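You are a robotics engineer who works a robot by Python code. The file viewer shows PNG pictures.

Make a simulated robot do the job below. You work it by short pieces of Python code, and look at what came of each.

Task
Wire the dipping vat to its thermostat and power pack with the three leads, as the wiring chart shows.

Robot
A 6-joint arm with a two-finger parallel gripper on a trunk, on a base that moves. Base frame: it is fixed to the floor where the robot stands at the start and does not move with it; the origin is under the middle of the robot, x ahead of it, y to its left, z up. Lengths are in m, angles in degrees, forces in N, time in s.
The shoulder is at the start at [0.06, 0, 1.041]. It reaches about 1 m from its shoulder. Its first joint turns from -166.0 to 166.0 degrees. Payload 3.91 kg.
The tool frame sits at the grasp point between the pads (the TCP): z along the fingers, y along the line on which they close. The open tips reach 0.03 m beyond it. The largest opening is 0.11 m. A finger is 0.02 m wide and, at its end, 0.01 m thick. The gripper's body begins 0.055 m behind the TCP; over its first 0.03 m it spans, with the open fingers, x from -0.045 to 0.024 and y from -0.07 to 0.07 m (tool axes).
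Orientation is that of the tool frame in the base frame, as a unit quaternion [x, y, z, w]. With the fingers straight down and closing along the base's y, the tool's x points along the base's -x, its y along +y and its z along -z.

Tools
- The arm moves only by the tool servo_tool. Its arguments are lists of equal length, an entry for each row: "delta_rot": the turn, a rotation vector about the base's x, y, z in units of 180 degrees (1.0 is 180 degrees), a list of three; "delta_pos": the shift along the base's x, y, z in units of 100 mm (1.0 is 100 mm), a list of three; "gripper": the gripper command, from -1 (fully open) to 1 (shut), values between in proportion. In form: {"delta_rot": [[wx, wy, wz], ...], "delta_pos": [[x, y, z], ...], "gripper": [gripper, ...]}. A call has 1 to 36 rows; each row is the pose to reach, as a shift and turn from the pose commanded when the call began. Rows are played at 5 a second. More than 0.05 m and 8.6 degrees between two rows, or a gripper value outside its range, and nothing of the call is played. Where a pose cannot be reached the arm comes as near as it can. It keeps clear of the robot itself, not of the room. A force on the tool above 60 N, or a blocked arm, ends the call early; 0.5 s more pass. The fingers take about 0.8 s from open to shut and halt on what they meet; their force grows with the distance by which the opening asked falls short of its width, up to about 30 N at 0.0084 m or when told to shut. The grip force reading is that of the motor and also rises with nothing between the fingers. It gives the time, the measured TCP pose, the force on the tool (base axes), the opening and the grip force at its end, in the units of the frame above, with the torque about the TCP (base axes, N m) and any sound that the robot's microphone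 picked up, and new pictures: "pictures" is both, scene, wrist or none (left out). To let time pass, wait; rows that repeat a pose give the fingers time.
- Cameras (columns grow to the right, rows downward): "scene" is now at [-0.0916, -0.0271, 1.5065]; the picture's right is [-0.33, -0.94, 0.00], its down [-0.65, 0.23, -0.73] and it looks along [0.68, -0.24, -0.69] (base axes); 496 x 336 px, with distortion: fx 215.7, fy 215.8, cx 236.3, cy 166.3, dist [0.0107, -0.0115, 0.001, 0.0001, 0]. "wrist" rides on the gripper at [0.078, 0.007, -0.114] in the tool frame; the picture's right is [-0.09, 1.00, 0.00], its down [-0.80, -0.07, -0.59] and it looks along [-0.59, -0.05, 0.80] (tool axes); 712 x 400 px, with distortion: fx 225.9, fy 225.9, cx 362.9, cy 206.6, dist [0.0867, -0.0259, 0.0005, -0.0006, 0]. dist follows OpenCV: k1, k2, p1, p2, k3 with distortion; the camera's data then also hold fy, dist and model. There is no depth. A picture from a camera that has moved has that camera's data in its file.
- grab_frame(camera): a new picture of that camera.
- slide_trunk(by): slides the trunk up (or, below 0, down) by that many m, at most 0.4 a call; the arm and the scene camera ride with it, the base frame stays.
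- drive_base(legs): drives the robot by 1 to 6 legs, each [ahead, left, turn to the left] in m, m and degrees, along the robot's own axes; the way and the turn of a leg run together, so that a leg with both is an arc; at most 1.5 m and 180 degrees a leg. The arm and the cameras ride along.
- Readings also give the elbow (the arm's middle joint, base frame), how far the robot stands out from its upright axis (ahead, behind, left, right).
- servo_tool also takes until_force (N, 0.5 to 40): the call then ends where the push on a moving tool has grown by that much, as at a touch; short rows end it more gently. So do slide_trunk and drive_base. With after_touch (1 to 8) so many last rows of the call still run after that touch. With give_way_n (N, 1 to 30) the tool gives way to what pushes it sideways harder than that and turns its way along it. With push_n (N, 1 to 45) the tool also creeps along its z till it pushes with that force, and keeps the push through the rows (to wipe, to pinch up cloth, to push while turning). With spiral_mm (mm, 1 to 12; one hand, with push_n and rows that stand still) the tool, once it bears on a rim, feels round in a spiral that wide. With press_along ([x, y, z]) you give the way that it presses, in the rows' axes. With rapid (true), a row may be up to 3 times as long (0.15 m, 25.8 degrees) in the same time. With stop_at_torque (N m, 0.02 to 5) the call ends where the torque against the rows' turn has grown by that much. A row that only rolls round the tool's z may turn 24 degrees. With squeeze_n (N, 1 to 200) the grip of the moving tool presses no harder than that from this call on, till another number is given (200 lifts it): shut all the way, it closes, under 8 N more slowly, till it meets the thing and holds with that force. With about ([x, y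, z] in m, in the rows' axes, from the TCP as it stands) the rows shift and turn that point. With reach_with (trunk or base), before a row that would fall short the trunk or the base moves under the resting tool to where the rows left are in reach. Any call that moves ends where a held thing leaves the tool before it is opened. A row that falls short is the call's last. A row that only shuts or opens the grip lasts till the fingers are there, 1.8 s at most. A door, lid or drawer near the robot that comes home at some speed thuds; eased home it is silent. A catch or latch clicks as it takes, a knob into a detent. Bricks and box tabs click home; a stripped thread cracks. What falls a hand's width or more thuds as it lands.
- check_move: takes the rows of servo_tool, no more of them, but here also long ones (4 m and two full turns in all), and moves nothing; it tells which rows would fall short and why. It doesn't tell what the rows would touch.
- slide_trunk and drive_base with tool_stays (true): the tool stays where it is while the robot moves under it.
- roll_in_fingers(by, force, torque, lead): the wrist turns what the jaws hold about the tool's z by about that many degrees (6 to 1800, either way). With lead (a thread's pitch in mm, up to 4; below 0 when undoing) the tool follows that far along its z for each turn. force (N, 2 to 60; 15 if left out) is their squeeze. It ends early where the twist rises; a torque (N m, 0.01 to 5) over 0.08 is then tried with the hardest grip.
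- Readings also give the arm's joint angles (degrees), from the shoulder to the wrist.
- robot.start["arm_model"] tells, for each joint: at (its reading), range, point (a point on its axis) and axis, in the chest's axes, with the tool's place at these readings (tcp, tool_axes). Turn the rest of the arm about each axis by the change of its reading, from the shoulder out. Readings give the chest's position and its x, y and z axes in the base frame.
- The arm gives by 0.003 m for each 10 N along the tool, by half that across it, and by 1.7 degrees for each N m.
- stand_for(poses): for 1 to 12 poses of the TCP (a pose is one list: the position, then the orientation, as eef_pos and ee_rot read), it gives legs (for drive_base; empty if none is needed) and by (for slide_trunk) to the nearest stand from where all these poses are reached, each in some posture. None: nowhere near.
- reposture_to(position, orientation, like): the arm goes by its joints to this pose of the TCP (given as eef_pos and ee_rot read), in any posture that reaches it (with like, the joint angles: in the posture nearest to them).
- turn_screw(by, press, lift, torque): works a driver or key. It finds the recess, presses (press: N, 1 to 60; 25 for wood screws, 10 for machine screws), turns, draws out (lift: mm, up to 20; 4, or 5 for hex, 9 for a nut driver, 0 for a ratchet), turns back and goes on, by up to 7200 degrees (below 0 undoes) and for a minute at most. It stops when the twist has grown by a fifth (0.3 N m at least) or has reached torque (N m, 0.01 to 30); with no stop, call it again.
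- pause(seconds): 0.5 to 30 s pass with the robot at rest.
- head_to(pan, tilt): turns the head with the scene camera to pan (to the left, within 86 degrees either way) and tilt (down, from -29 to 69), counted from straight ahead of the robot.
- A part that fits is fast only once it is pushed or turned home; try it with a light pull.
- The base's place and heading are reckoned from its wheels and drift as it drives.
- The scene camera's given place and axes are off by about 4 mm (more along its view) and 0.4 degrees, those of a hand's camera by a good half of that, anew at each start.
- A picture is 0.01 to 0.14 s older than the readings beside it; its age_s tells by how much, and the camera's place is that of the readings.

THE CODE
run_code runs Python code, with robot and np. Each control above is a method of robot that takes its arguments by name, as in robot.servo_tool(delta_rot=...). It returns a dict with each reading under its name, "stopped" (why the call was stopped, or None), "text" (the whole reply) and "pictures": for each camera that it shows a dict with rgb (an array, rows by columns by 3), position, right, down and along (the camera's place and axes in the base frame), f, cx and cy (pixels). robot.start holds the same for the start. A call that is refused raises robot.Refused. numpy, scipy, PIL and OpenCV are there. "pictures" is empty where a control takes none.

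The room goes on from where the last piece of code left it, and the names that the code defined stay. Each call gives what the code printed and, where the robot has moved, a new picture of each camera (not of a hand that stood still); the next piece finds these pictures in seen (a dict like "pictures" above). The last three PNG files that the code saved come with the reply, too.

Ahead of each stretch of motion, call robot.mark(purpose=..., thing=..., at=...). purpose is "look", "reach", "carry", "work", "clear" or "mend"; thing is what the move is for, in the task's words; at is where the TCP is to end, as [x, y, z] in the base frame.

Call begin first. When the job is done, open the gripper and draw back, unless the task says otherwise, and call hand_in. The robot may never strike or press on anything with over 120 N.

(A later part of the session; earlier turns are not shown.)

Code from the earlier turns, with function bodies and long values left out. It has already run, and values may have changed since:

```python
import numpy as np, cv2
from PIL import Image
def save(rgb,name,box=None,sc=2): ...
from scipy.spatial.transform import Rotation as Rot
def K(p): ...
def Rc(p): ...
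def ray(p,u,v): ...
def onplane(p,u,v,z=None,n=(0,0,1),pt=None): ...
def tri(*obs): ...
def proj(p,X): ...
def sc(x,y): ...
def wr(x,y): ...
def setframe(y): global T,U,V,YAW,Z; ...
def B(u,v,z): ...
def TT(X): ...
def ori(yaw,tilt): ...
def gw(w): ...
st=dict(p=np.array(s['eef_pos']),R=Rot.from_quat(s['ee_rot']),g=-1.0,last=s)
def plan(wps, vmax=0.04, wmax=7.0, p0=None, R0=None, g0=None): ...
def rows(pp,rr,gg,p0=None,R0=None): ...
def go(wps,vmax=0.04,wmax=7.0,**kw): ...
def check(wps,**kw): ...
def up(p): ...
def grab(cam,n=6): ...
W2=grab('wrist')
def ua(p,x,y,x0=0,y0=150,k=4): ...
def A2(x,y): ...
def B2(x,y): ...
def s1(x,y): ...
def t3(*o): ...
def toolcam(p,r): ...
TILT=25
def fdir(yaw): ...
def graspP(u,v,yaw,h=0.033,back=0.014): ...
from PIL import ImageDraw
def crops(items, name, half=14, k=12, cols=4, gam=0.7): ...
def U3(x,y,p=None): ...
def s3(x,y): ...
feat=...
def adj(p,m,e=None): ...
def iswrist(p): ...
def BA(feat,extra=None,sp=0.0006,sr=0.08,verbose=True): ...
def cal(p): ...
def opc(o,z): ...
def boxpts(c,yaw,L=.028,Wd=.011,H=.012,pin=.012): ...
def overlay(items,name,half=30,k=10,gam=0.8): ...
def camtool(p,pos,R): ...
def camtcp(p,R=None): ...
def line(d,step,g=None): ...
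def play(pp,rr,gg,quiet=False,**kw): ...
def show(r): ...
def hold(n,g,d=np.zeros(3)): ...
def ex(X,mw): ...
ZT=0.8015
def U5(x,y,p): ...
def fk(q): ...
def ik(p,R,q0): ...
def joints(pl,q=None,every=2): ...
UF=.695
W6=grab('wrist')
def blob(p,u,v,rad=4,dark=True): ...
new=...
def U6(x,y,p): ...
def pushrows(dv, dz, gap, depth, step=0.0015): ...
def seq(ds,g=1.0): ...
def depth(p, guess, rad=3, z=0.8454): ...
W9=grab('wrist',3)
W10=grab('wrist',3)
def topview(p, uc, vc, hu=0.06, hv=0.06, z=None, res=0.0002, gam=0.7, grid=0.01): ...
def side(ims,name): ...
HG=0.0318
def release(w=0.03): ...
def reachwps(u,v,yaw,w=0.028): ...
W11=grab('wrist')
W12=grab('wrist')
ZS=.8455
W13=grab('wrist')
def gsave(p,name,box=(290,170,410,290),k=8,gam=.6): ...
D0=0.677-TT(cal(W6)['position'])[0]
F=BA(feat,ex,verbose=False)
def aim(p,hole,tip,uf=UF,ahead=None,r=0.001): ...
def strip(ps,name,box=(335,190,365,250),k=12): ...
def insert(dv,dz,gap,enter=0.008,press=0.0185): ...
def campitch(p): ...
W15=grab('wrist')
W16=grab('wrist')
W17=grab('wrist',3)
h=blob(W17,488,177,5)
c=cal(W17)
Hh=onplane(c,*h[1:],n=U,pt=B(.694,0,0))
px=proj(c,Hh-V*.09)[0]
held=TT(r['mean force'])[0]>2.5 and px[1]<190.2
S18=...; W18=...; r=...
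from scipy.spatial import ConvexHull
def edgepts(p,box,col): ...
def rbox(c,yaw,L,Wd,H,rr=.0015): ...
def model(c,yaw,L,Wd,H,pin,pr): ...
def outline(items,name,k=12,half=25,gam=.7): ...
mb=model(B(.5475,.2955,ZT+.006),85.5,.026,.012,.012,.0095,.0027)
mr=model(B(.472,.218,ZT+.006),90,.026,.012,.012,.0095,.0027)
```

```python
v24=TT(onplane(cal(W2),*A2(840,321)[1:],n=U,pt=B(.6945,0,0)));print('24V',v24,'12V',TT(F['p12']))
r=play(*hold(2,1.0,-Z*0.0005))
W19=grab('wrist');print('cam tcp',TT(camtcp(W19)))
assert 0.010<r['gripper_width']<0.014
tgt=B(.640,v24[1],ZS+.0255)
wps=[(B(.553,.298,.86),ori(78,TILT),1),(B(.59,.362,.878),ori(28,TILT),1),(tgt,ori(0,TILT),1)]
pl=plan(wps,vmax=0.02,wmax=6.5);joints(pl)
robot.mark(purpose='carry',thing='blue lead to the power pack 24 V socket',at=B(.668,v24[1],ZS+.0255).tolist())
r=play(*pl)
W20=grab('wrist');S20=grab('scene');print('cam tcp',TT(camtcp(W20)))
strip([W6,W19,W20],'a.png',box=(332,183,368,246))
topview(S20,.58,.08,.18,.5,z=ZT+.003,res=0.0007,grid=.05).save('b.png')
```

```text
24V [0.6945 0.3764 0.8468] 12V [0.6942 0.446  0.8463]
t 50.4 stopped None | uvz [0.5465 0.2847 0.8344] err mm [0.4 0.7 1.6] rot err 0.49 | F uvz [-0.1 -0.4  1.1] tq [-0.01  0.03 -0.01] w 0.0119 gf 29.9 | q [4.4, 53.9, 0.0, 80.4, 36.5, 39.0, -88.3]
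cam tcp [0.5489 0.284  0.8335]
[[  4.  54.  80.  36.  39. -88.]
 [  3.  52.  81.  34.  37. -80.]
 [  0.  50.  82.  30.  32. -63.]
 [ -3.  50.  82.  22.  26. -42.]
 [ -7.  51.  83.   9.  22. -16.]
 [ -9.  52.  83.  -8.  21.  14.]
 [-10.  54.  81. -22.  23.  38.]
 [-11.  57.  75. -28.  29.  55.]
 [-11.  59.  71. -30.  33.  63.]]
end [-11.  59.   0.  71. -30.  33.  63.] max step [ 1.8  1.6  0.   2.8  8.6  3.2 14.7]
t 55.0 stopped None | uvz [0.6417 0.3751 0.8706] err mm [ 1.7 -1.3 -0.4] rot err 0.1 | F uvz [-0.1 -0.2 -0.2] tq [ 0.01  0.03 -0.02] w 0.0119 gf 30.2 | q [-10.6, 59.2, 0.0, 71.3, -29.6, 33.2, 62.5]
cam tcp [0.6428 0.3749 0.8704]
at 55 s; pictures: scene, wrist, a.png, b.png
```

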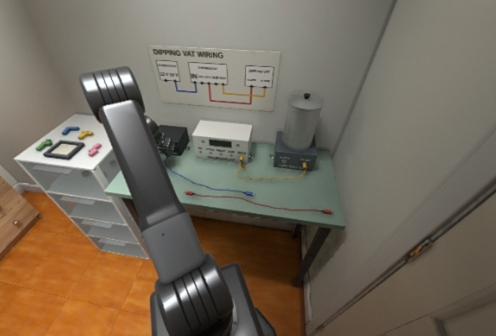

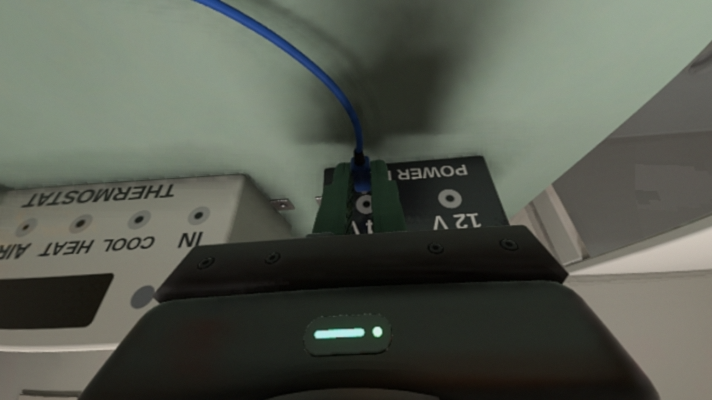

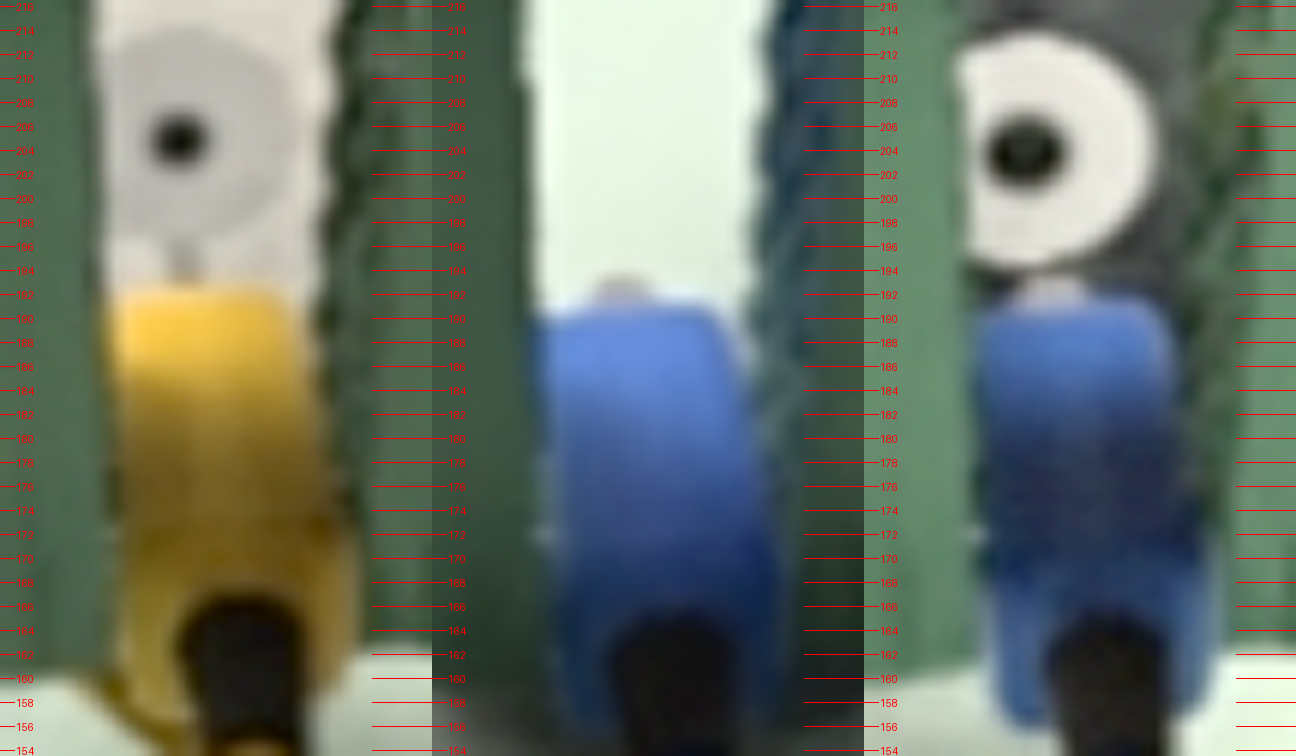

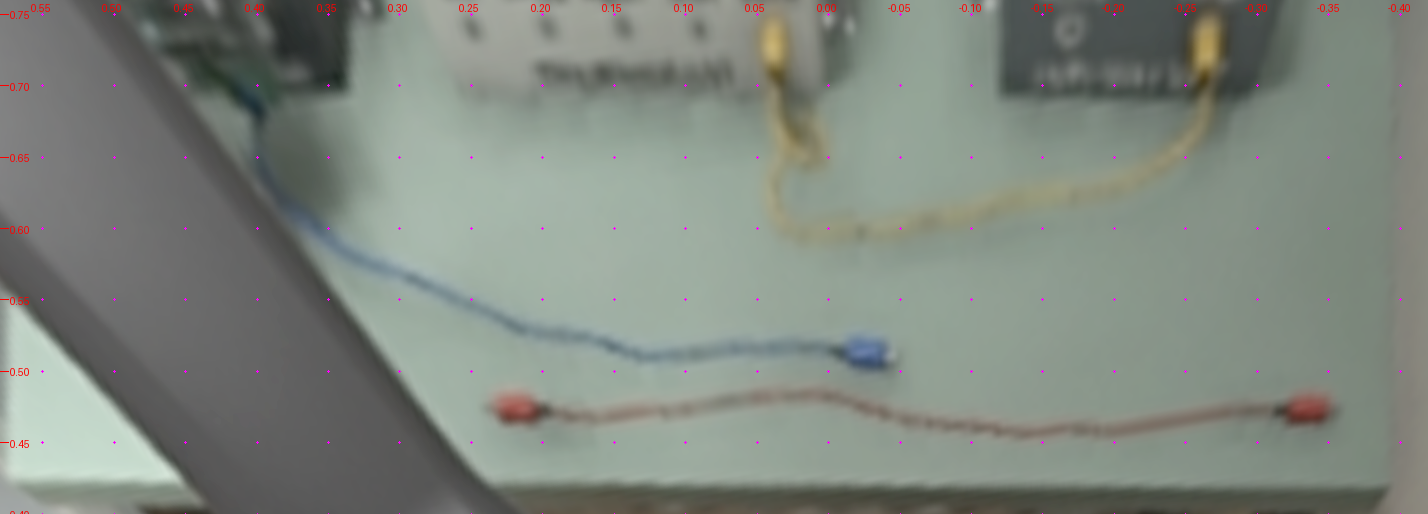

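```python
def local(p,h1,h2,spacing):
    c=cal(p);a=onplane(c,*h1[1:],n=U,pt=B(UF,0,0));b=onplane(c,*h2[1:],n=U,pt=B(UF,0,0));k=spacing/np.linalg.norm(a-b)
    return TT(c['position']+(a-c['position'])*k)
AE=D0-0.012
def axis_at(p,edge_row,pin_col,pin_row,pinlen):
    c=cal(p);cu=TT(c['position'])[0]
    e=TT(onplane(c,pin_col-1,edge_row,n=U,pt=B(cu+AE,0,0)));t=TT(onplane(c,pin_col,pin_row,n=U,pt=B(cu+AE+pinlen,0,0)))
    return np.array([t[0],t[1],e[2]-EH])
EH=0;EH=axis_at(W6,192.8,364.2,195.5,.012)[2]-0.8461;print('EH',EH)
print('yellow1',(local(W6,new['wax'],new['heat'],.1)-axis_at(W6,192.8,364.2,195.5,.012))*1e3)
print('yellow2',(local(W13,feat['probe'][-1],feat['heater'][-1],.09)-axis_at(W13,194.3,364.7,197.5,.012))*1e3)
h24=blob(W20,366,204,5);h12=blob(W20,450,199,5);hIN=blob(W20,199,215,5);print(h24[1:],h12[1:])
P=axis_at(W20,191.2,363.9,192.5,.010)
print('blue',P,local(W20,h24,h12,.07),(local(W20,h24,h12,.07)-P)*1e3,(local(W20,h24,hIN,.3764-.2319)-P)*1e3)
c=cal(W20);print(TT(onplane(c,*h24[1:],n=U,pt=B(.6945,0,0))),TT(onplane(c,*h12[1:],n=U,pt=B(.6945,0,0))),TT(onplane(c,*hIN[1:],n=U,pt=B(.6945,0,0))))
```

```text
EH 0.005902149567843518
yellow1 [17.7231 -0.984  -0.395 ]
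yellow2 [17.0071 -0.5751 -0.6458]
(np.float64(366.09341259821747), np.float64(203.62884626255396)) (np.float64(449.4700651523155), np.float64(197.94040120823004))
blue [0.6788 0.3754 0.8437] [0.6962 0.376  0.8452] [17.3769  0.5768  1.4574] [15.944   0.6351  2.2554]
[0.6945 0.376  0.8461] [0.6945 0.4453 0.8465] [0.6945 0.2317 0.8455]
at 55 s; pictures: none, as the robot has not moved
```

```python
def press(dv,dz,gap,pin=.010,over=.0075,lim=24):
    u0=TT(st['p'])[0]+gap
    pp,rr,gg=pushrows(dv,dz,gap,pin+over,step=.0018)
    pp=np.vstack([pp,pp[-1:],pp[-1:]]);rr=Rot.concatenate([st['R']]*len(pp));gg=np.ones(len(pp))
    r=play(pp,rr,gg,until_force=lim);print('depth mm',(TT(r['eef_pos'])[0]-u0)*1e3,'cmd',(TT(st['p'])[0]-u0)*1e3);return r,u0
robot.mark(purpose='work',thing='blue plug into the power pack 24 V socket',at=B(.667,.377,.8727).tolist())
r,u0=press(.0006,.0017,.017)
W21=grab('wrist');print('cam tcp',TT(camtcp(W21)));strip([W20,W21,W9],'a.png',box=(332,183,368,246))
```

```text
t 58.6 stopped None | uvz [0.6694 0.3768 0.8712] err mm [-4.4 -0.2 -1.5] rot err 0.76 | F uvz [-16.8  -1.6   1.5] tq [-0.    0.38 -0.1 ] w 0.0119 gf 30.0 | q [-9.1, 61.8, 0.0, 64.2, -25.1, 37.3, 56.3]
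    mean force [-14.57, 6.33, 1.27]
    heard snap
depth mm 12.420776522777954 cmd 16.800000000000036
cam tcp [0.6716 0.3767 0.8726]
at 59 s; pictures: scene, wrist, a.png
```

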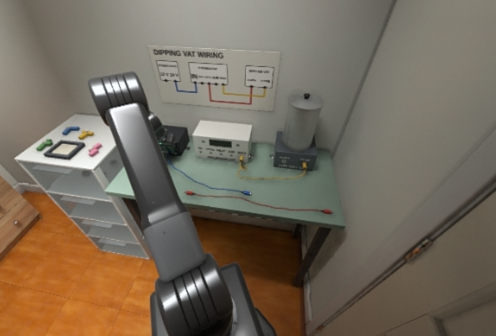

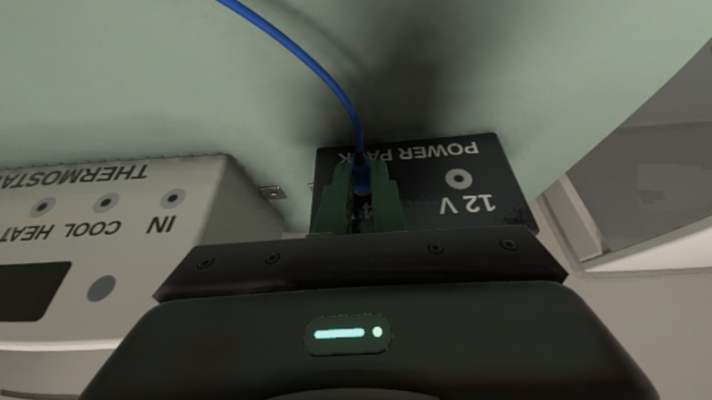

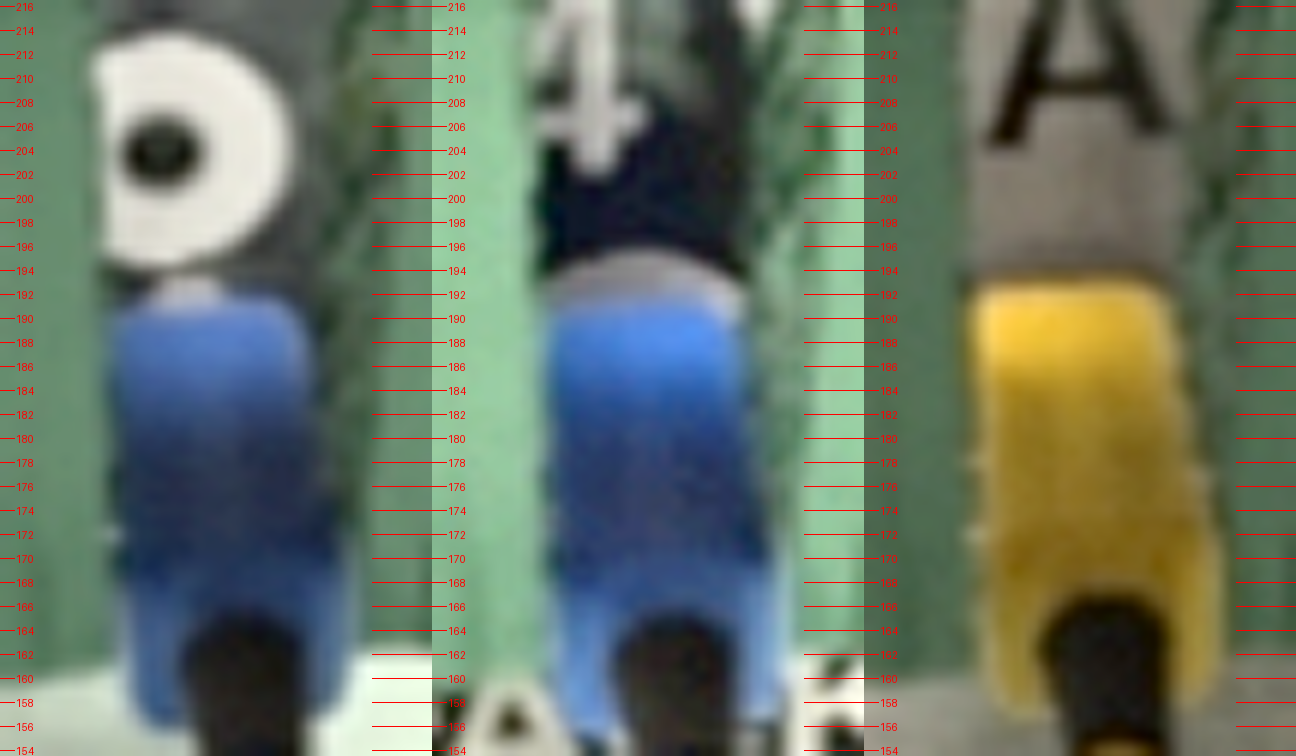

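```python
def pull(ref,rad=5):
    Wa=grab('wrist',3);h0=blob(Wa,*ref,rad)
    f=-TT(st['last']['mean force'])[0];d=(f+5.0)/2.7*1e-3
    r=play(*seq([-U*d*k for k in(.5,.9,1,1,1)]))
    Wb=grab('wrist',3);h1=blob(Wb,*h0[1:],rad);print('pull N',TT(r['mean force']).round(1),'ref moved px',np.subtract(h1[1:],h0[1:]).round(2));return Wb
W22=pull((458,179))
S22=grab('scene',10)
side([topview(S22,.51,-.02,.06,.08,z=ZT+.007,res=.00025),topview(S18,.505,-.17,.06,.08,z=ZT+.007,res=.00025)],'a.png')
yaw=-93;g,w2=reachwps(.510,-.02,yaw,w=.026)
wps=[(B(.652,.377,.90),ori(0,TILT),gw(.03)),(B(.60,.27,.925),ori(-25,TILT),gw(.03)),(B(.53,.06,.90),ori(-80,TILT),gw(.03))]+w2
pl=plan(wps,vmax=0.03,wmax=6);joints(pl)
```

```text
t 59.9 stopped None | uvz [0.6692 0.3767 0.8711] err mm [ 3.1 -0.3 -1.6] rot err 0.39 | F uvz [ 7.2  0.4 -4.8] tq [ 0.06 -0.04  0.03] w 0.0119 gf 30.1 | q [-9.3, 61.1, 0.0, 66.0, -27.0, 35.4, 58.2]
    mean force [5.92, -1.86, -3.42]
pull N [ 6.1  1.3 -3.4] ref moved px [-0.2  -0.06]
[[ -9.  61.  66. -27.  35.  58.]
 [-10.  57.  69. -27.  38.  60.]
 [-10.  52.  77. -32.  39.  74.]
 [ -7.  48.  85. -35.  40.  87.]
 [ -5.  46.  89. -37.  41.  98.]
 [ -2.  45.  93. -37.  43. 107.]
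 [  1.  45.  95. -37.  45. 115.]
 [  5.  45.  97. -35.  47. 122.]
 [ 10.  45.  99. -35.  47. 128.]
 [ 16.  48. 101. -35.  45. 134.]
 [ 17.  52. 101. -39.  40. 138.]]
end [ 17.  52.   0. 101. -39.  40. 138.] max step [3.6 2.6 0.  4.5 2.5 2.6 7.7]
at 60 s; pictures: scene, wrist, a.png
```

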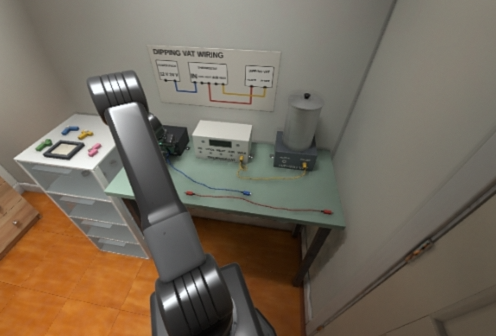

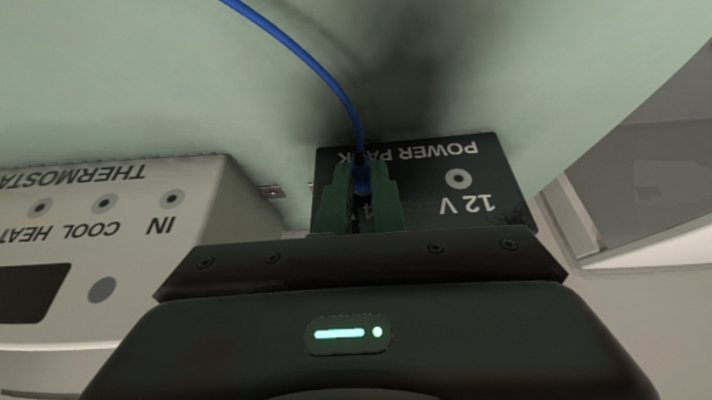

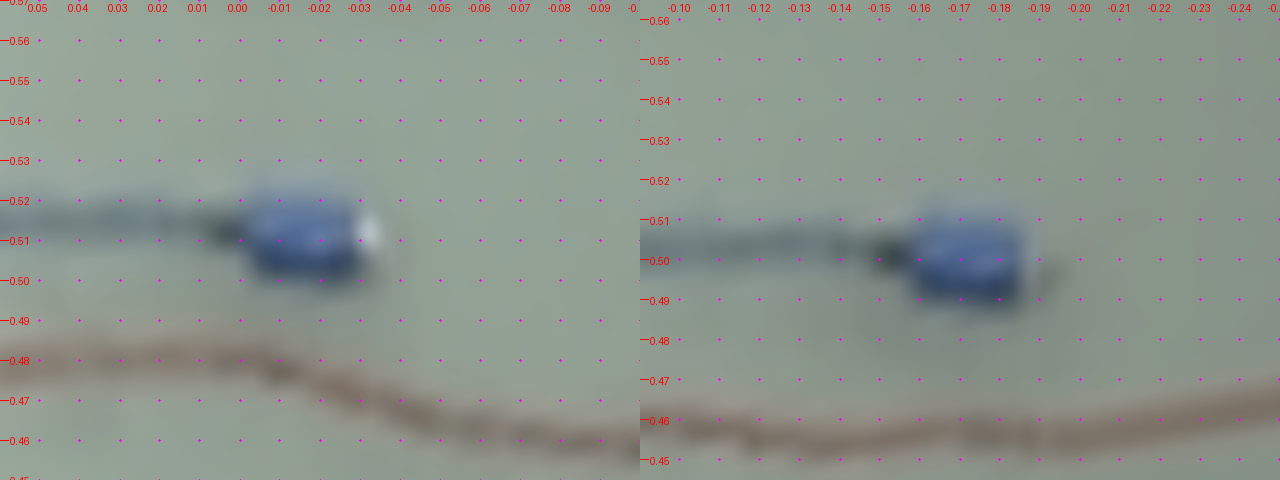

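```python
robot.mark(purpose='clear',thing='blue plug in the 24 V socket',at=B(.652,.377,.90).tolist())
release()
yaw=-93;g,w2=reachwps(.512,-.0155,yaw,w=.024)
wps=[(B(.652,.377,.90),ori(0,TILT),gw(.03)),(B(.60,.27,.92),ori(-25,TILT),gw(.03)),(B(.527,.06,.89),ori(-80,TILT),gw(.026)),(g+Z*.022,ori(yaw,TILT),gw(.024))]
robot.mark(purpose='reach',thing='blue lead, other plug',at=g.tolist())
r=go(wps,vmax=0.03,wmax=6)
W23=grab('wrist');print('cam tcp',TT(camtcp(W23)))
outline([(W23,model(B(.512,-.0155,ZT+.006),yaw,.026,.012,.012,.01,.0027),35)],'a.png',k=14)
topview(W23,.51,-.015,.05,.05,z=ZT+.003).save('b.png')
```

```text
t 60.8 stopped None | uvz [0.6689 0.3762 0.8729] err mm [ 0.8 -0.8  0.2] rot err 0.39 | F uvz [-0.   0.7  0.7] tq [-0.02 -0.01  0.  ] w 0.0302 gf 0.0 | q [-9.2, 61.2, 0.0, 65.6, -26.6, 35.8, 57.7]
    mean force [-0.05, -0.26, 0.27]
t 65.5 stopped None | uvz [ 0.5132 -0.0032  0.8554] err mm [0.5 0.4 0.1] rot err 0.21 | F uvz [ 0.4 -0.3  0.2] tq [ 0.01  0.   -0.08] w 0.0248 gf 0.1 | q [16.1, 49.4, 0.0, 100.8, -36.7, 43.2, 136.1]
cam tcp [ 0.5131 -0.0039  0.8548]
at 66 s; pictures: scene, wrist, a.png, b.png
```

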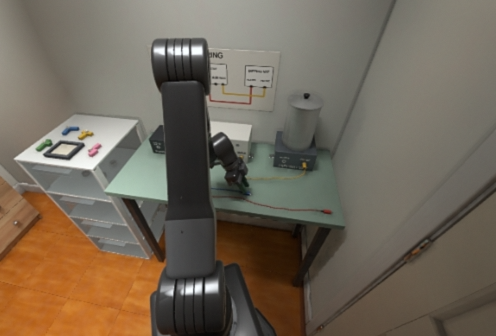

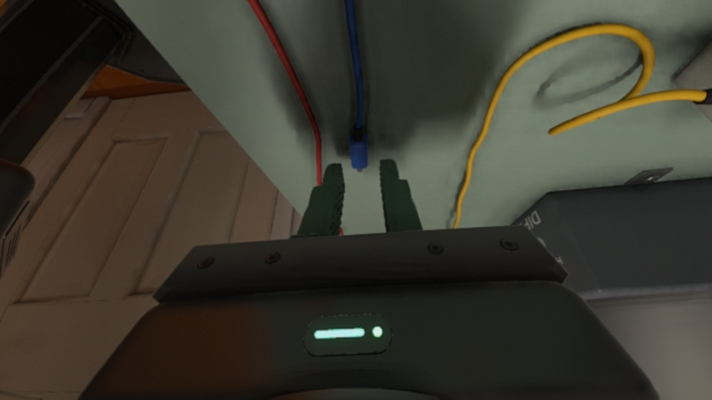

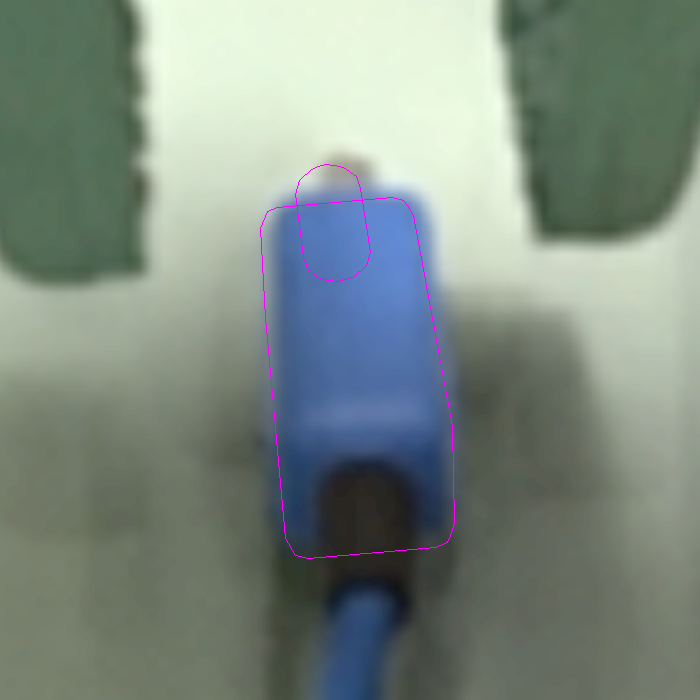

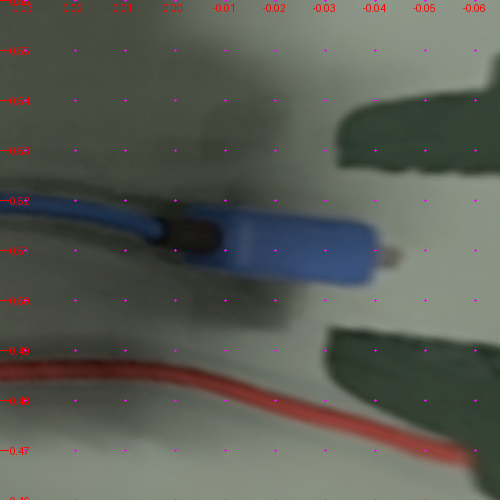

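```python
yaw=-95.5;g=graspP(.5113,-.0165,yaw,h=HG-.0005,back=.012)
pp,rr,gg=plan([(g,ori(yaw,TILT),gw(.021))],vmax=0.012)
r=play(pp,rr,gg)
assert abs(r['force'][2])<6
r=play(*hold(2,1.0))
W24=grab('wrist');print('cam tcp',TT(camtcp(W24)))
strip([W6,W19,W24],'a.png',box=(332,183,368,246))
tgt=B(.640,.2319,ZS+.026)
wps=[(B(.524,.002,.862),ori(-87,TILT),1),(B(.578,.075,.888),ori(-35,TILT),1),(B(.616,.188,.884),ori(-4,TILT),1),(tgt,ori(0,TILT),1)]
pl=plan(wps,vmax=0.02,wmax=5.5);joints(pl)
```

```text
t 66.8 stopped None | uvz [ 0.5119 -0.0046  0.8314] err mm [-0.6 -0.  -1.4] rot err 0.18 | F uvz [-0.1  1.1  0.1] tq [-0.02 -0.03  0.  ] w 0.0221 gf 0.2 | q [16.5, 52.6, 0.0, 100.0, -37.0, 42.1, 139.2]
t 67.8 stopped None | uvz [ 0.5124 -0.0036  0.8318] err mm [-0.1  1.  -1. ] rot err 0.15 | F uvz [-0.3  0.5  0.2] tq [-0.01 -0.   -0.01] w 0.012 gf 29.8 | q [16.4, 52.5, 0.0, 99.9, -36.9, 42.3, 139.1]
    mean force [0.11, -0.07, 0.23]
cam tcp [ 0.5124 -0.0032  0.8324]
[[ 16.  52. 100. -37.  42. 139.]
 [ 16.  50. 100. -38.  43. 133.]
 [ 15.  48. 101. -41.  40. 127.]
 [ 15.  47. 102. -44.  37. 120.]
 [ 14.  46. 103. -48.  33. 114.]
 [ 13.  45. 103. -51.  29. 108.]
 [ 13.  45. 103. -53.  25. 100.]
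 [ 11.  46. 102. -52.  22.  92.]
 [  8.  47.  99. -49.  20.  82.]
 [  5.  48.  95. -42.  19.  68.]
 [  3.  51.  90. -35.  20.  60.]
 [  1.  53.  86. -33.  21.  57.]]
end [  1.  53.   0.  86. -33.  21.  57.] max step [1.6 2.  0.  2.8 4.1 2.  7.4]
at 68 s; pictures: scene, wrist, a.png
```

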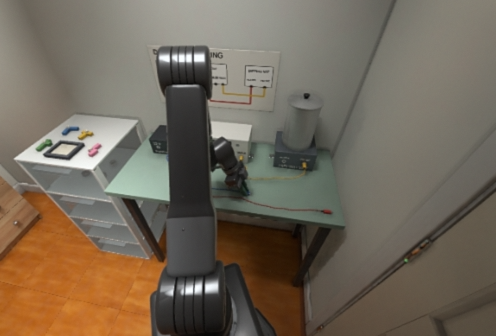

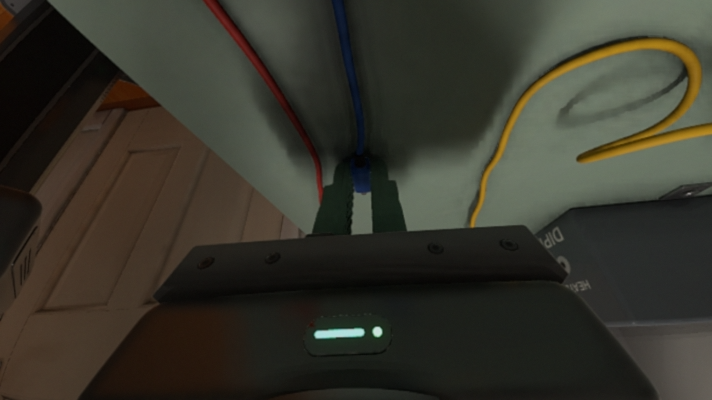

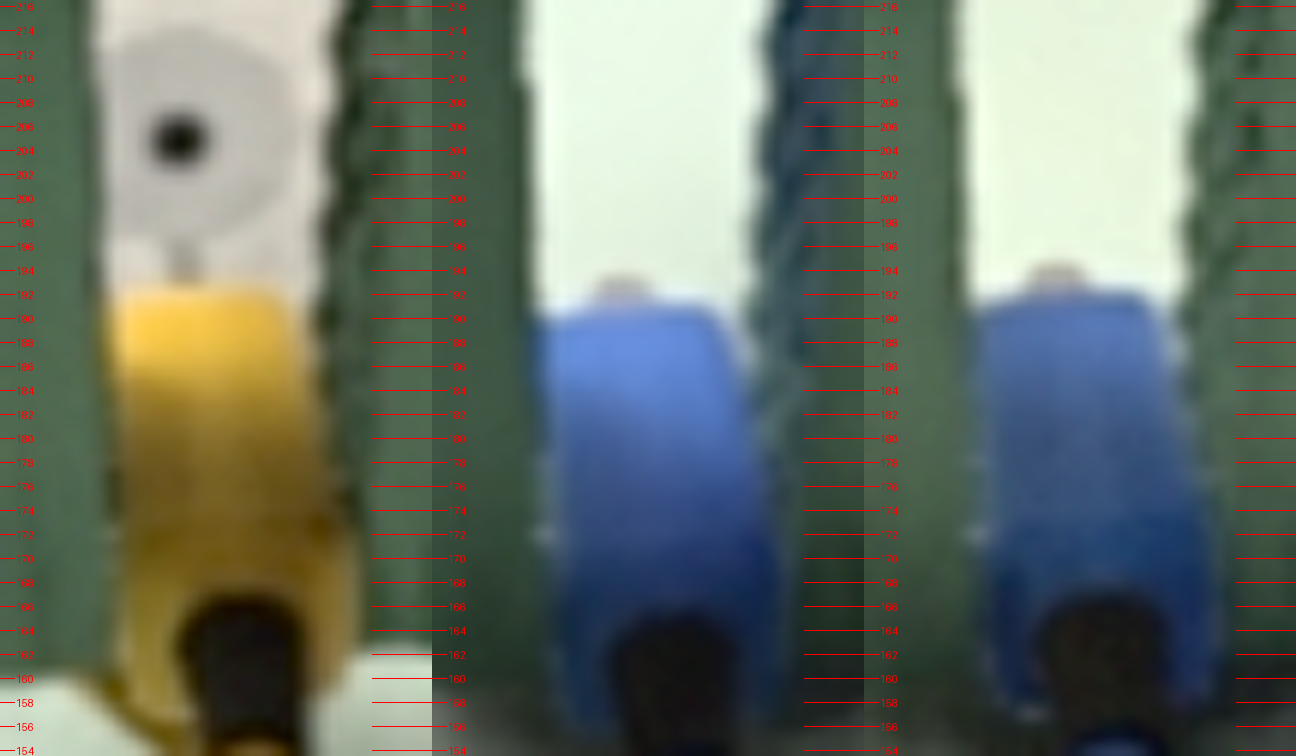

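```python
robot.mark(purpose='carry',thing='blue lead to the thermostat IN socket',at=B(.668,.2319,ZS+.026).tolist())
r=play(*pl)
W25=grab('wrist');S25=grab('scene');print('cam tcp',TT(camtcp(W25)))
strip([W20,W24,W25],'a.png',box=(332,183,368,246))
topview(S25,.58,.08,.18,.5,z=ZT+.003,res=0.0007,grid=.05).save('b.png')
```

```text
t 72.7 stopped None | uvz [0.6416 0.2328 0.8722] err mm [1.6 0.9 0.7] rot err 0.29 | F uvz [-0.2  1.  -0.2] tq [0.   0.   0.02] w 0.012 gf 29.9 | q [1.4, 52.8, 0.0, 86.0, -31.8, 21.9, 55.6]
cam tcp [0.6412 0.232  0.8726]
at 73 s; pictures: scene, wrist, a.png, b.png
```

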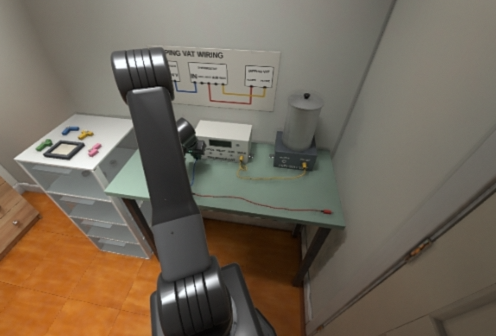

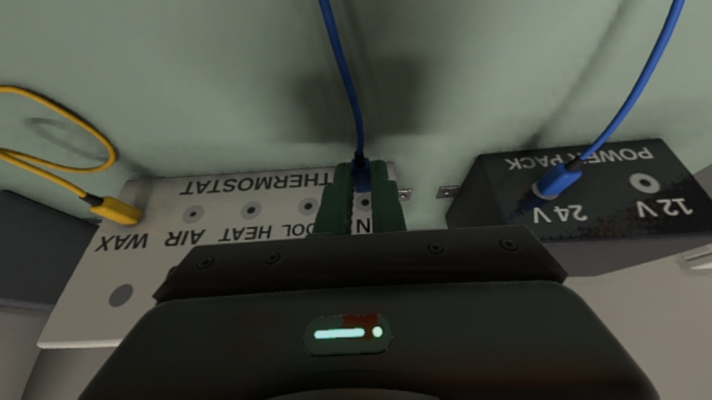

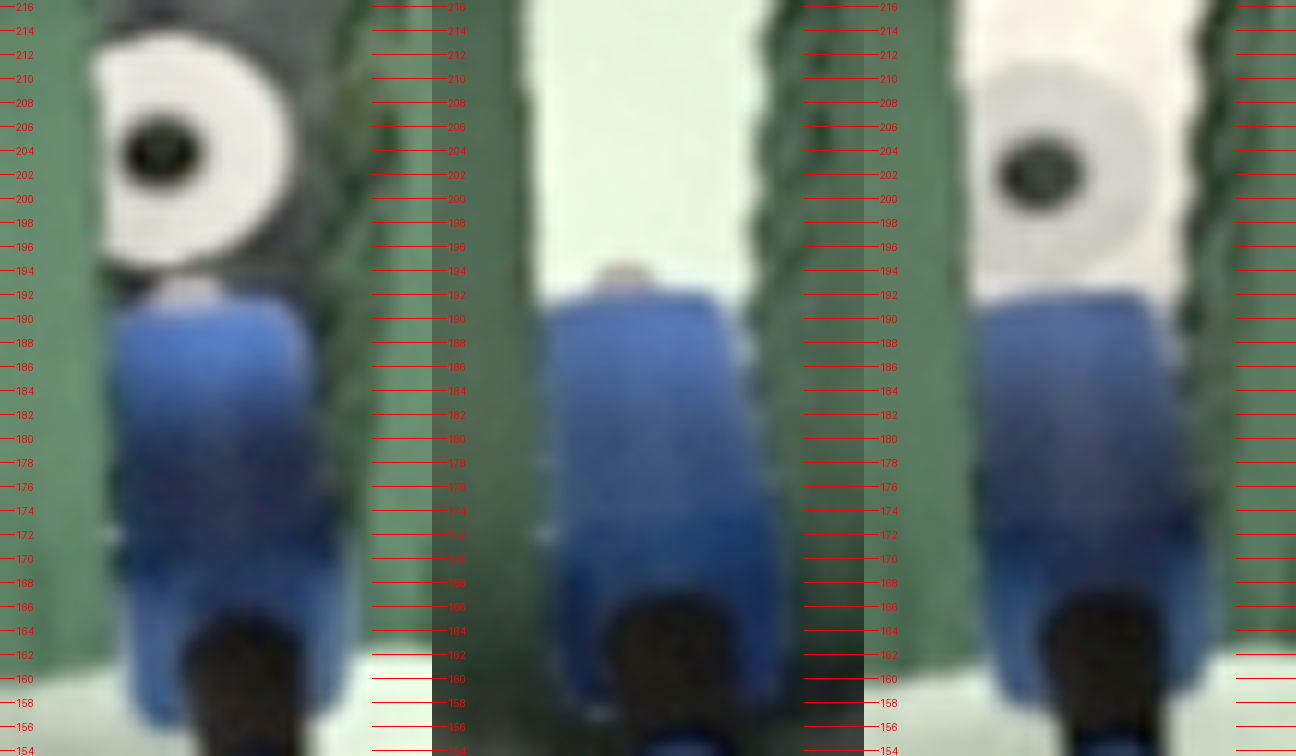

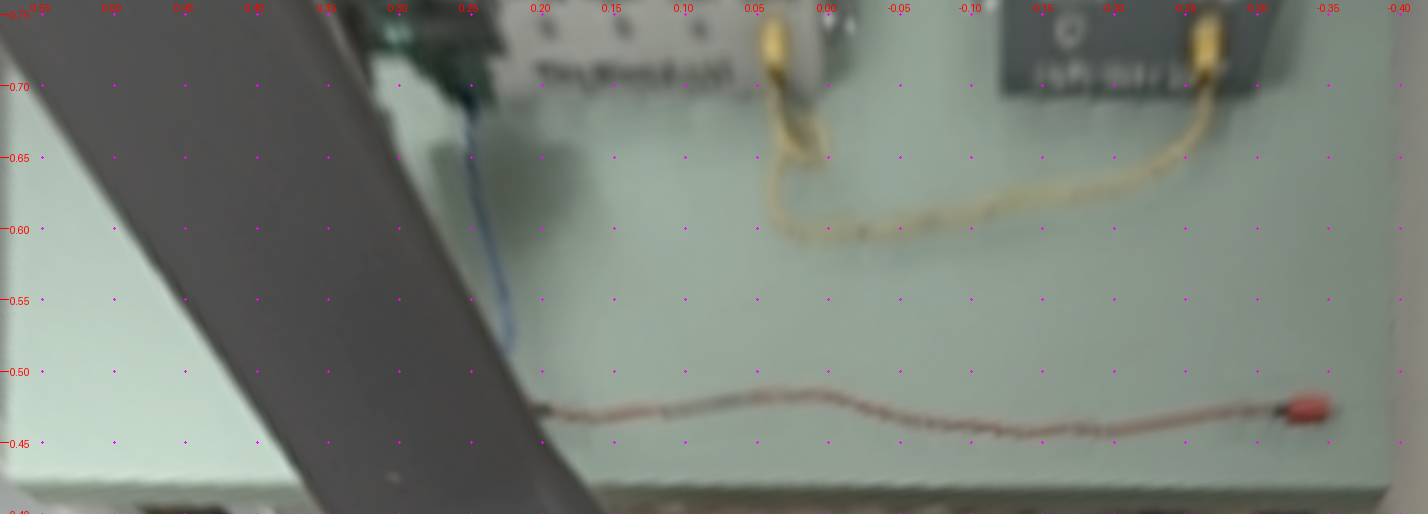

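```python
hI=blob(W25,365,202,5);hH=blob(W25,251,210,4);print(hI[1:],hH[1:])
d=local(W25,hI,hH,.1)-axis_at(W25,192.2,363.7,193.5,.010);print(d*1e3)
assert abs(d[1])<.003 and abs(d[2])<.003 and .014<d[0]<.022
robot.mark(purpose='work',thing='blue plug into the thermostat IN socket',at=B(.668,.2319+d[1],ZS+.026+d[2]).tolist())
r,u0=press(d[1],d[2],d[0],over=.008)
W26=grab('wrist');print('cam tcp',TT(camtcp(W26)));strip([W25,W26,W21],'a.png',box=(332,183,368,246))
if 'snap' in r['text']: W27=pull((237,191))
```

```text
(np.float64(364.89072577353255), np.float64(201.83519289556517)) (np.float64(250.59031259671923), np.float64(209.82844320643764))
[16.534  -0.1908 -0.8713]
t 76.2 stopped None | uvz [0.6684 0.2321 0.8711] err mm [-4.9  0.4  0.5] rot err 0.99 | F uvz [-15.6  -1.4   2. ] tq [-0.01  0.27 -0.06] w 0.012 gf 29.8 | q [2.5, 55.4, 0.0, 79.1, -25.3, 26.0, 47.9]
    mean force [-13.22, 6.67, 1.13]
    heard snap
depth mm 11.884567350313514 cmd 16.800000000000036
cam tcp [0.6716 0.2321 0.8738]
t 77.3 stopped None | uvz [0.6681 0.232  0.8707] err mm [2.1 0.3 0.1] rot err 0.25 | F uvz [ 3.3 -0.6 -1. ] tq [-0.04 -0.05 -0.03] w 0.012 gf 29.7 | q [2.4, 55.0, 0.0, 80.5, -27.7, 24.3, 50.3]
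    mean force [1.95, -1.52, -0.5]
pull N [ 2.4 -0.4 -0.5] ref moved px [-0.08  0.42]
at 77 s; pictures: scene, wrist, a.png
```

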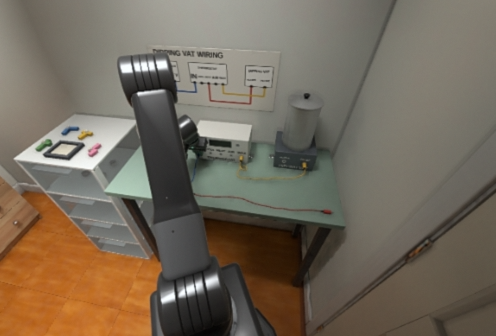

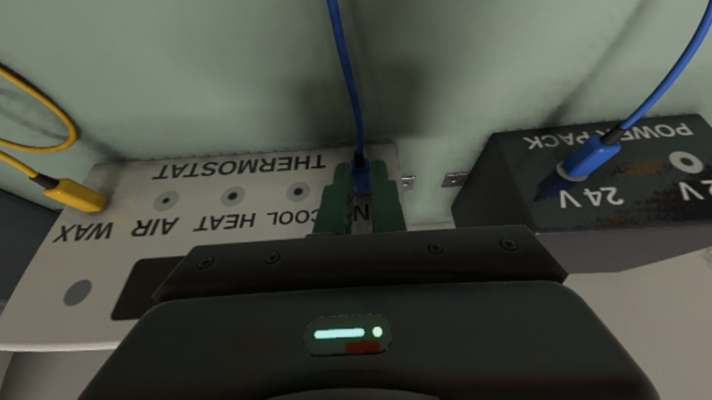

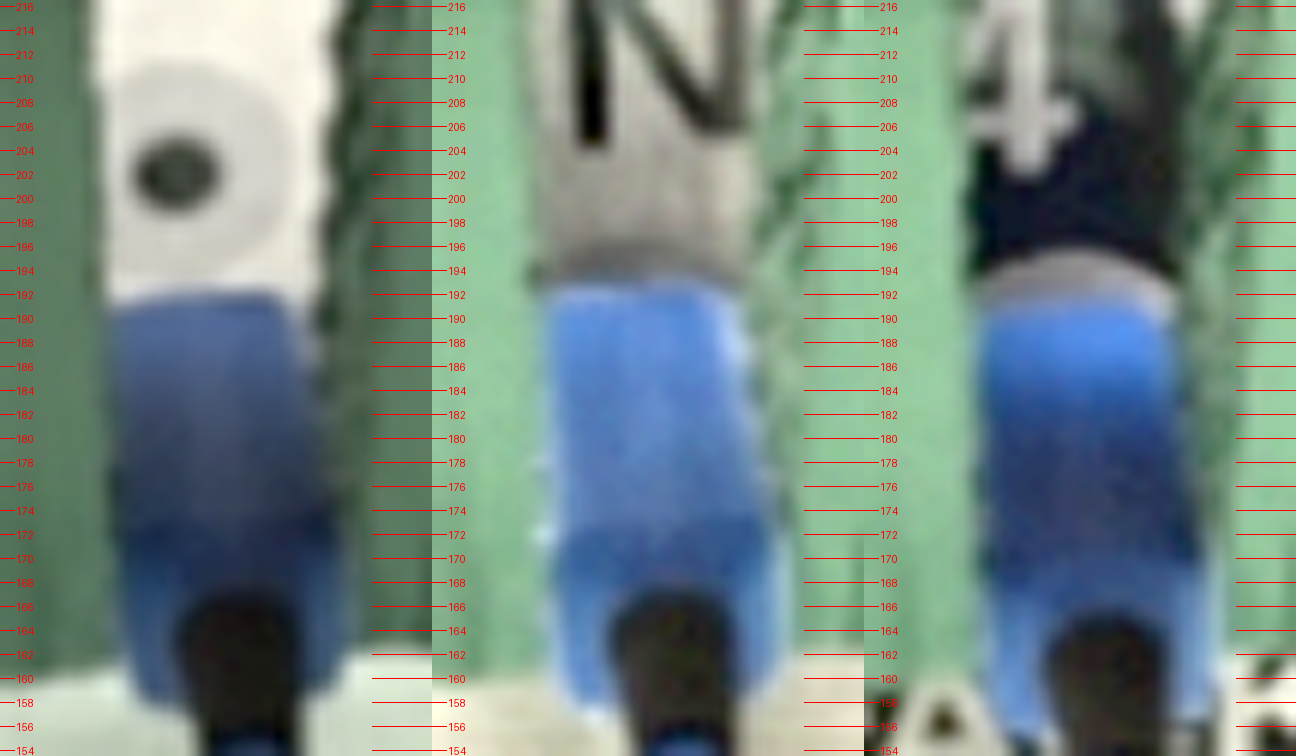

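```python
yaw=90;g,w2=reachwps(.472,.2165,yaw,w=.024)
wps=[(B(.652,.232,.90),ori(0,TILT),gw(.03)),(B(.56,.222,.91),ori(48,TILT),gw(.028)),(B(.483,.206,.885),ori(85,TILT),gw(.025)),(g+Z*.025,ori(yaw,TILT),gw(.024))]
pl=plan(wps,vmax=0.025,wmax=6);joints(pl);check(wps,vmax=0.025,wmax=6)
robot.mark(purpose='clear',thing='blue plug in the IN socket',at=B(.652,.232,.90).tolist())
release()
robot.mark(purpose='reach',thing='red lead, left plug',at=g.tolist())
r=go(wps,vmax=0.025,wmax=6)
W28=grab('wrist');print('cam tcp',TT(camtcp(W28)))
outline([(W28,model(B(.472,.2165,ZT+.006),yaw,.026,.012,.012,.01,.0027),35)],'a.png',k=14)
topview(W28,.48,.22,.05,.05,z=ZT+.003).save('b.png')
```

```text
[[   2.   55.   80.  -28.   24.   50.]
 [   2.   51.   83.  -27.   26.   49.]
 [   2.   48.   86.  -19.   22.   33.]
 [   3.   46.   88.   -6.   21.    9.]
 [   4.   44.   90.    9.   22.  -16.]
 [   6.   42.   91.   21.   25.  -39.]
 [   7.   41.   92.   29.   29.  -58.]
 [   9.   41.   93.   34.   33.  -75.]
 [  10.   41.   95.   37.   37.  -89.]
 [  11.   44.   96.   40.   38. -101.]]
end [  11.   45.    0.   96.   40.   38. -104.] max step [ 0.9  2.4  0.   2.   7.5  2.1 12.7]
19 rows
every row is in reach
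t 78.0 stopped None | uvz [0.6686 0.2326 0.8687] err mm [ 0.6  0.9 -1.9] rot err 0.19 | F uvz [-0.9 -0.8  0.2] tq [-0.01  0.02  0.03] w 0.03 gf 0.0 | q [2.4, 55.3, 0.0, 80.2, -27.5, 24.5, 50.1]
    mean force [-0.6, 0.36, 0.92]
t 82.2 stopped None | uvz [0.4731 0.2039 0.8576] err mm [ 1.1 -0.6 -0.7] rot err 0.15 | F uvz [1.2 0.2 0. ] tq [-0.   -0.01  0.  ] w 0.0242 gf 0.0 | q [10.7, 45.0, 0.0, 95.7, 40.2, 38.1, -103.3]
cam tcp [0.473  0.2044 0.8583]
at 82 s; pictures: scene, wrist, a.png, b.png
```

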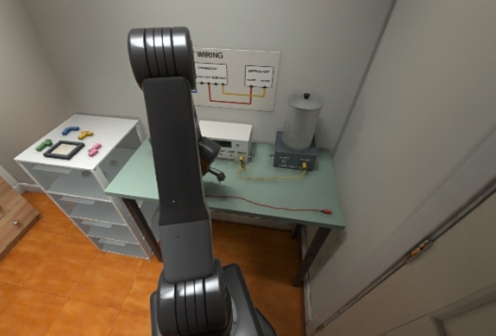

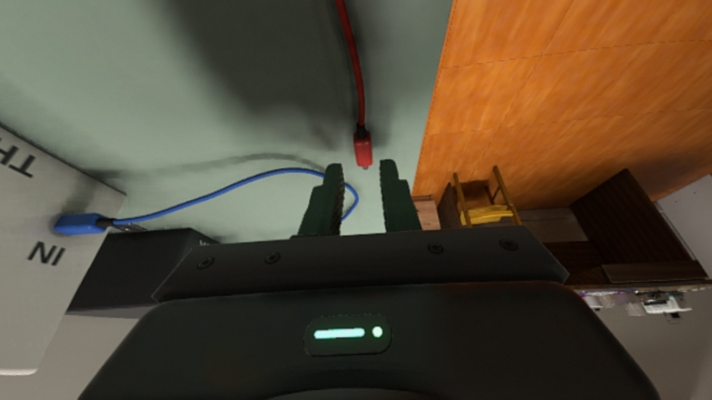

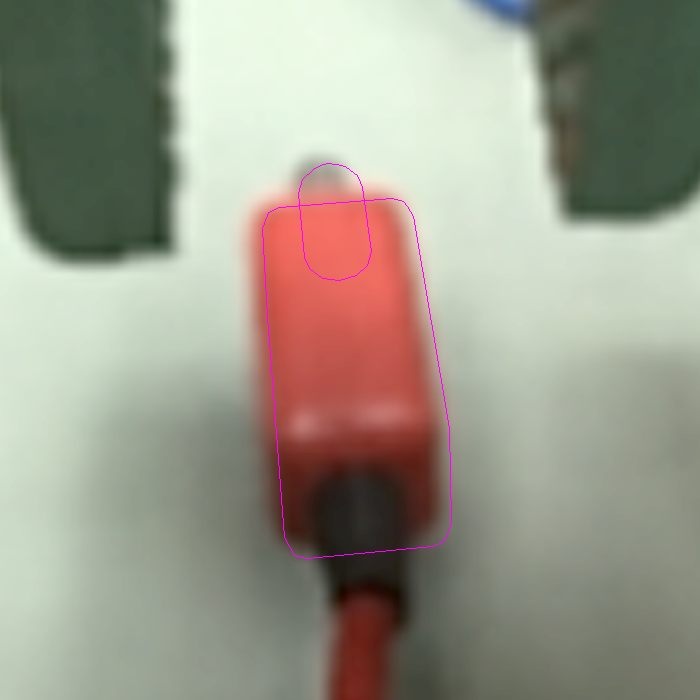

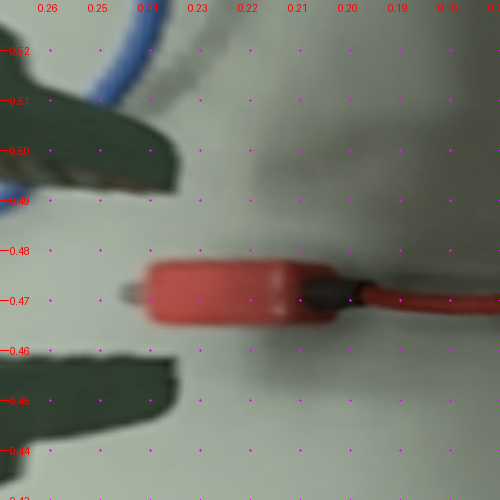

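```python
yaw=90;g=graspP(.4712,.2175,yaw,h=HG-.0003,back=.012)
r=play(*plan([(g,ori(yaw,TILT),gw(.022))],vmax=0.012))
assert abs(r['force'][2])<6
r=play(*hold(2,1.0))
W29=grab('wrist');print('cam tcp',TT(camtcp(W29)))
assert 0.010<r['gripper_width']<0.014
tgt=B(.640,.1317,ZS+.0255)
wps=[(B(.482,.197,.862),ori(82,TILT),1),(B(.555,.16,.885),ori(35,TILT),1),(B(.612,.136,.878),ori(4,TILT),1),(tgt,ori(0,TILT),1)]
pl=plan(wps,vmax=0.02,wmax=5);joints(pl)
robot.mark(purpose='carry',thing='red lead to the thermostat HEAT socket',at=B(.668,.1317,ZS+.0255).tolist())
r=play(*pl)
W30=grab('wrist');S30=grab('scene');print('cam tcp',TT(camtcp(W30)))
strip([W25,W29,W30],'a.png',box=(332,183,368,246))
topview(S30,.58,.08,.18,.5,z=ZT+.003,res=0.0007,grid=.05).save('b.png')
```

```text
t 83.8 stopped None | uvz [0.4704 0.205  0.8325] err mm [-0.8 -0.5 -0.5] rot err 0.34 | F uvz [ 0.  -0.1 -0.6] tq [0.02 0.02 0.02] w 0.0214 gf 0.1 | q [10.7, 48.2, 0.0, 95.4, 42.7, 36.1, -106.3]
t 84.8 stopped None | uvz [0.4706 0.205  0.8327] err mm [-0.6 -0.5 -0.3] rot err 0.51 | F uvz [-0.5  0.2  0.3] tq [-0.   -0.01  0.  ] w 0.0119 gf 30.0 | q [10.7, 48.3, 0.0, 95.4, 42.7, 36.1, -106.3]
    mean force [0.0, 0.1, 0.03]
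cam tcp [0.4714 0.2047 0.8335]
[[  11.   48.   95.   43.   36. -106.]
 [  11.   45.   96.   41.   36. -100.]
 [  12.   43.   96.   41.   33.  -91.]
 [  12.   42.   97.   39.   30.  -81.]
 [  12.   42.   96.   37.   26.  -69.]
 [  12.   42.   96.   32.   22.  -56.]
 [  11.   43.   96.   24.   19.  -39.]
 [  10.   44.   97.   12.   15.  -18.]
 [  10.   45.   98.   -5.   12.    8.]
 [  10.   47.   97.  -24.   12.   35.]
 [  11.   50.   93.  -29.   15.   44.]]
end [ 11.  51.   0.  91. -29.  16.  44.] max step [ 0.5  2.2  0.   2.8 10.   1.9 14.1]
t 89.4 stopped None | uvz [0.6395 0.1319 0.8709] err mm [-0.5  0.2 -0.1] rot err 0.24 | F uvz [-0.2 -0.  -0.5] tq [ 0.01 -0.    0.  ] w 0.0119 gf 30.2 | q [11.2, 50.4, 0.0, 91.5, -28.3, 16.0, 43.8]
cam tcp [0.6407 0.132  0.8712]
at 89 s; pictures: scene, wrist, a.png, b.png
```

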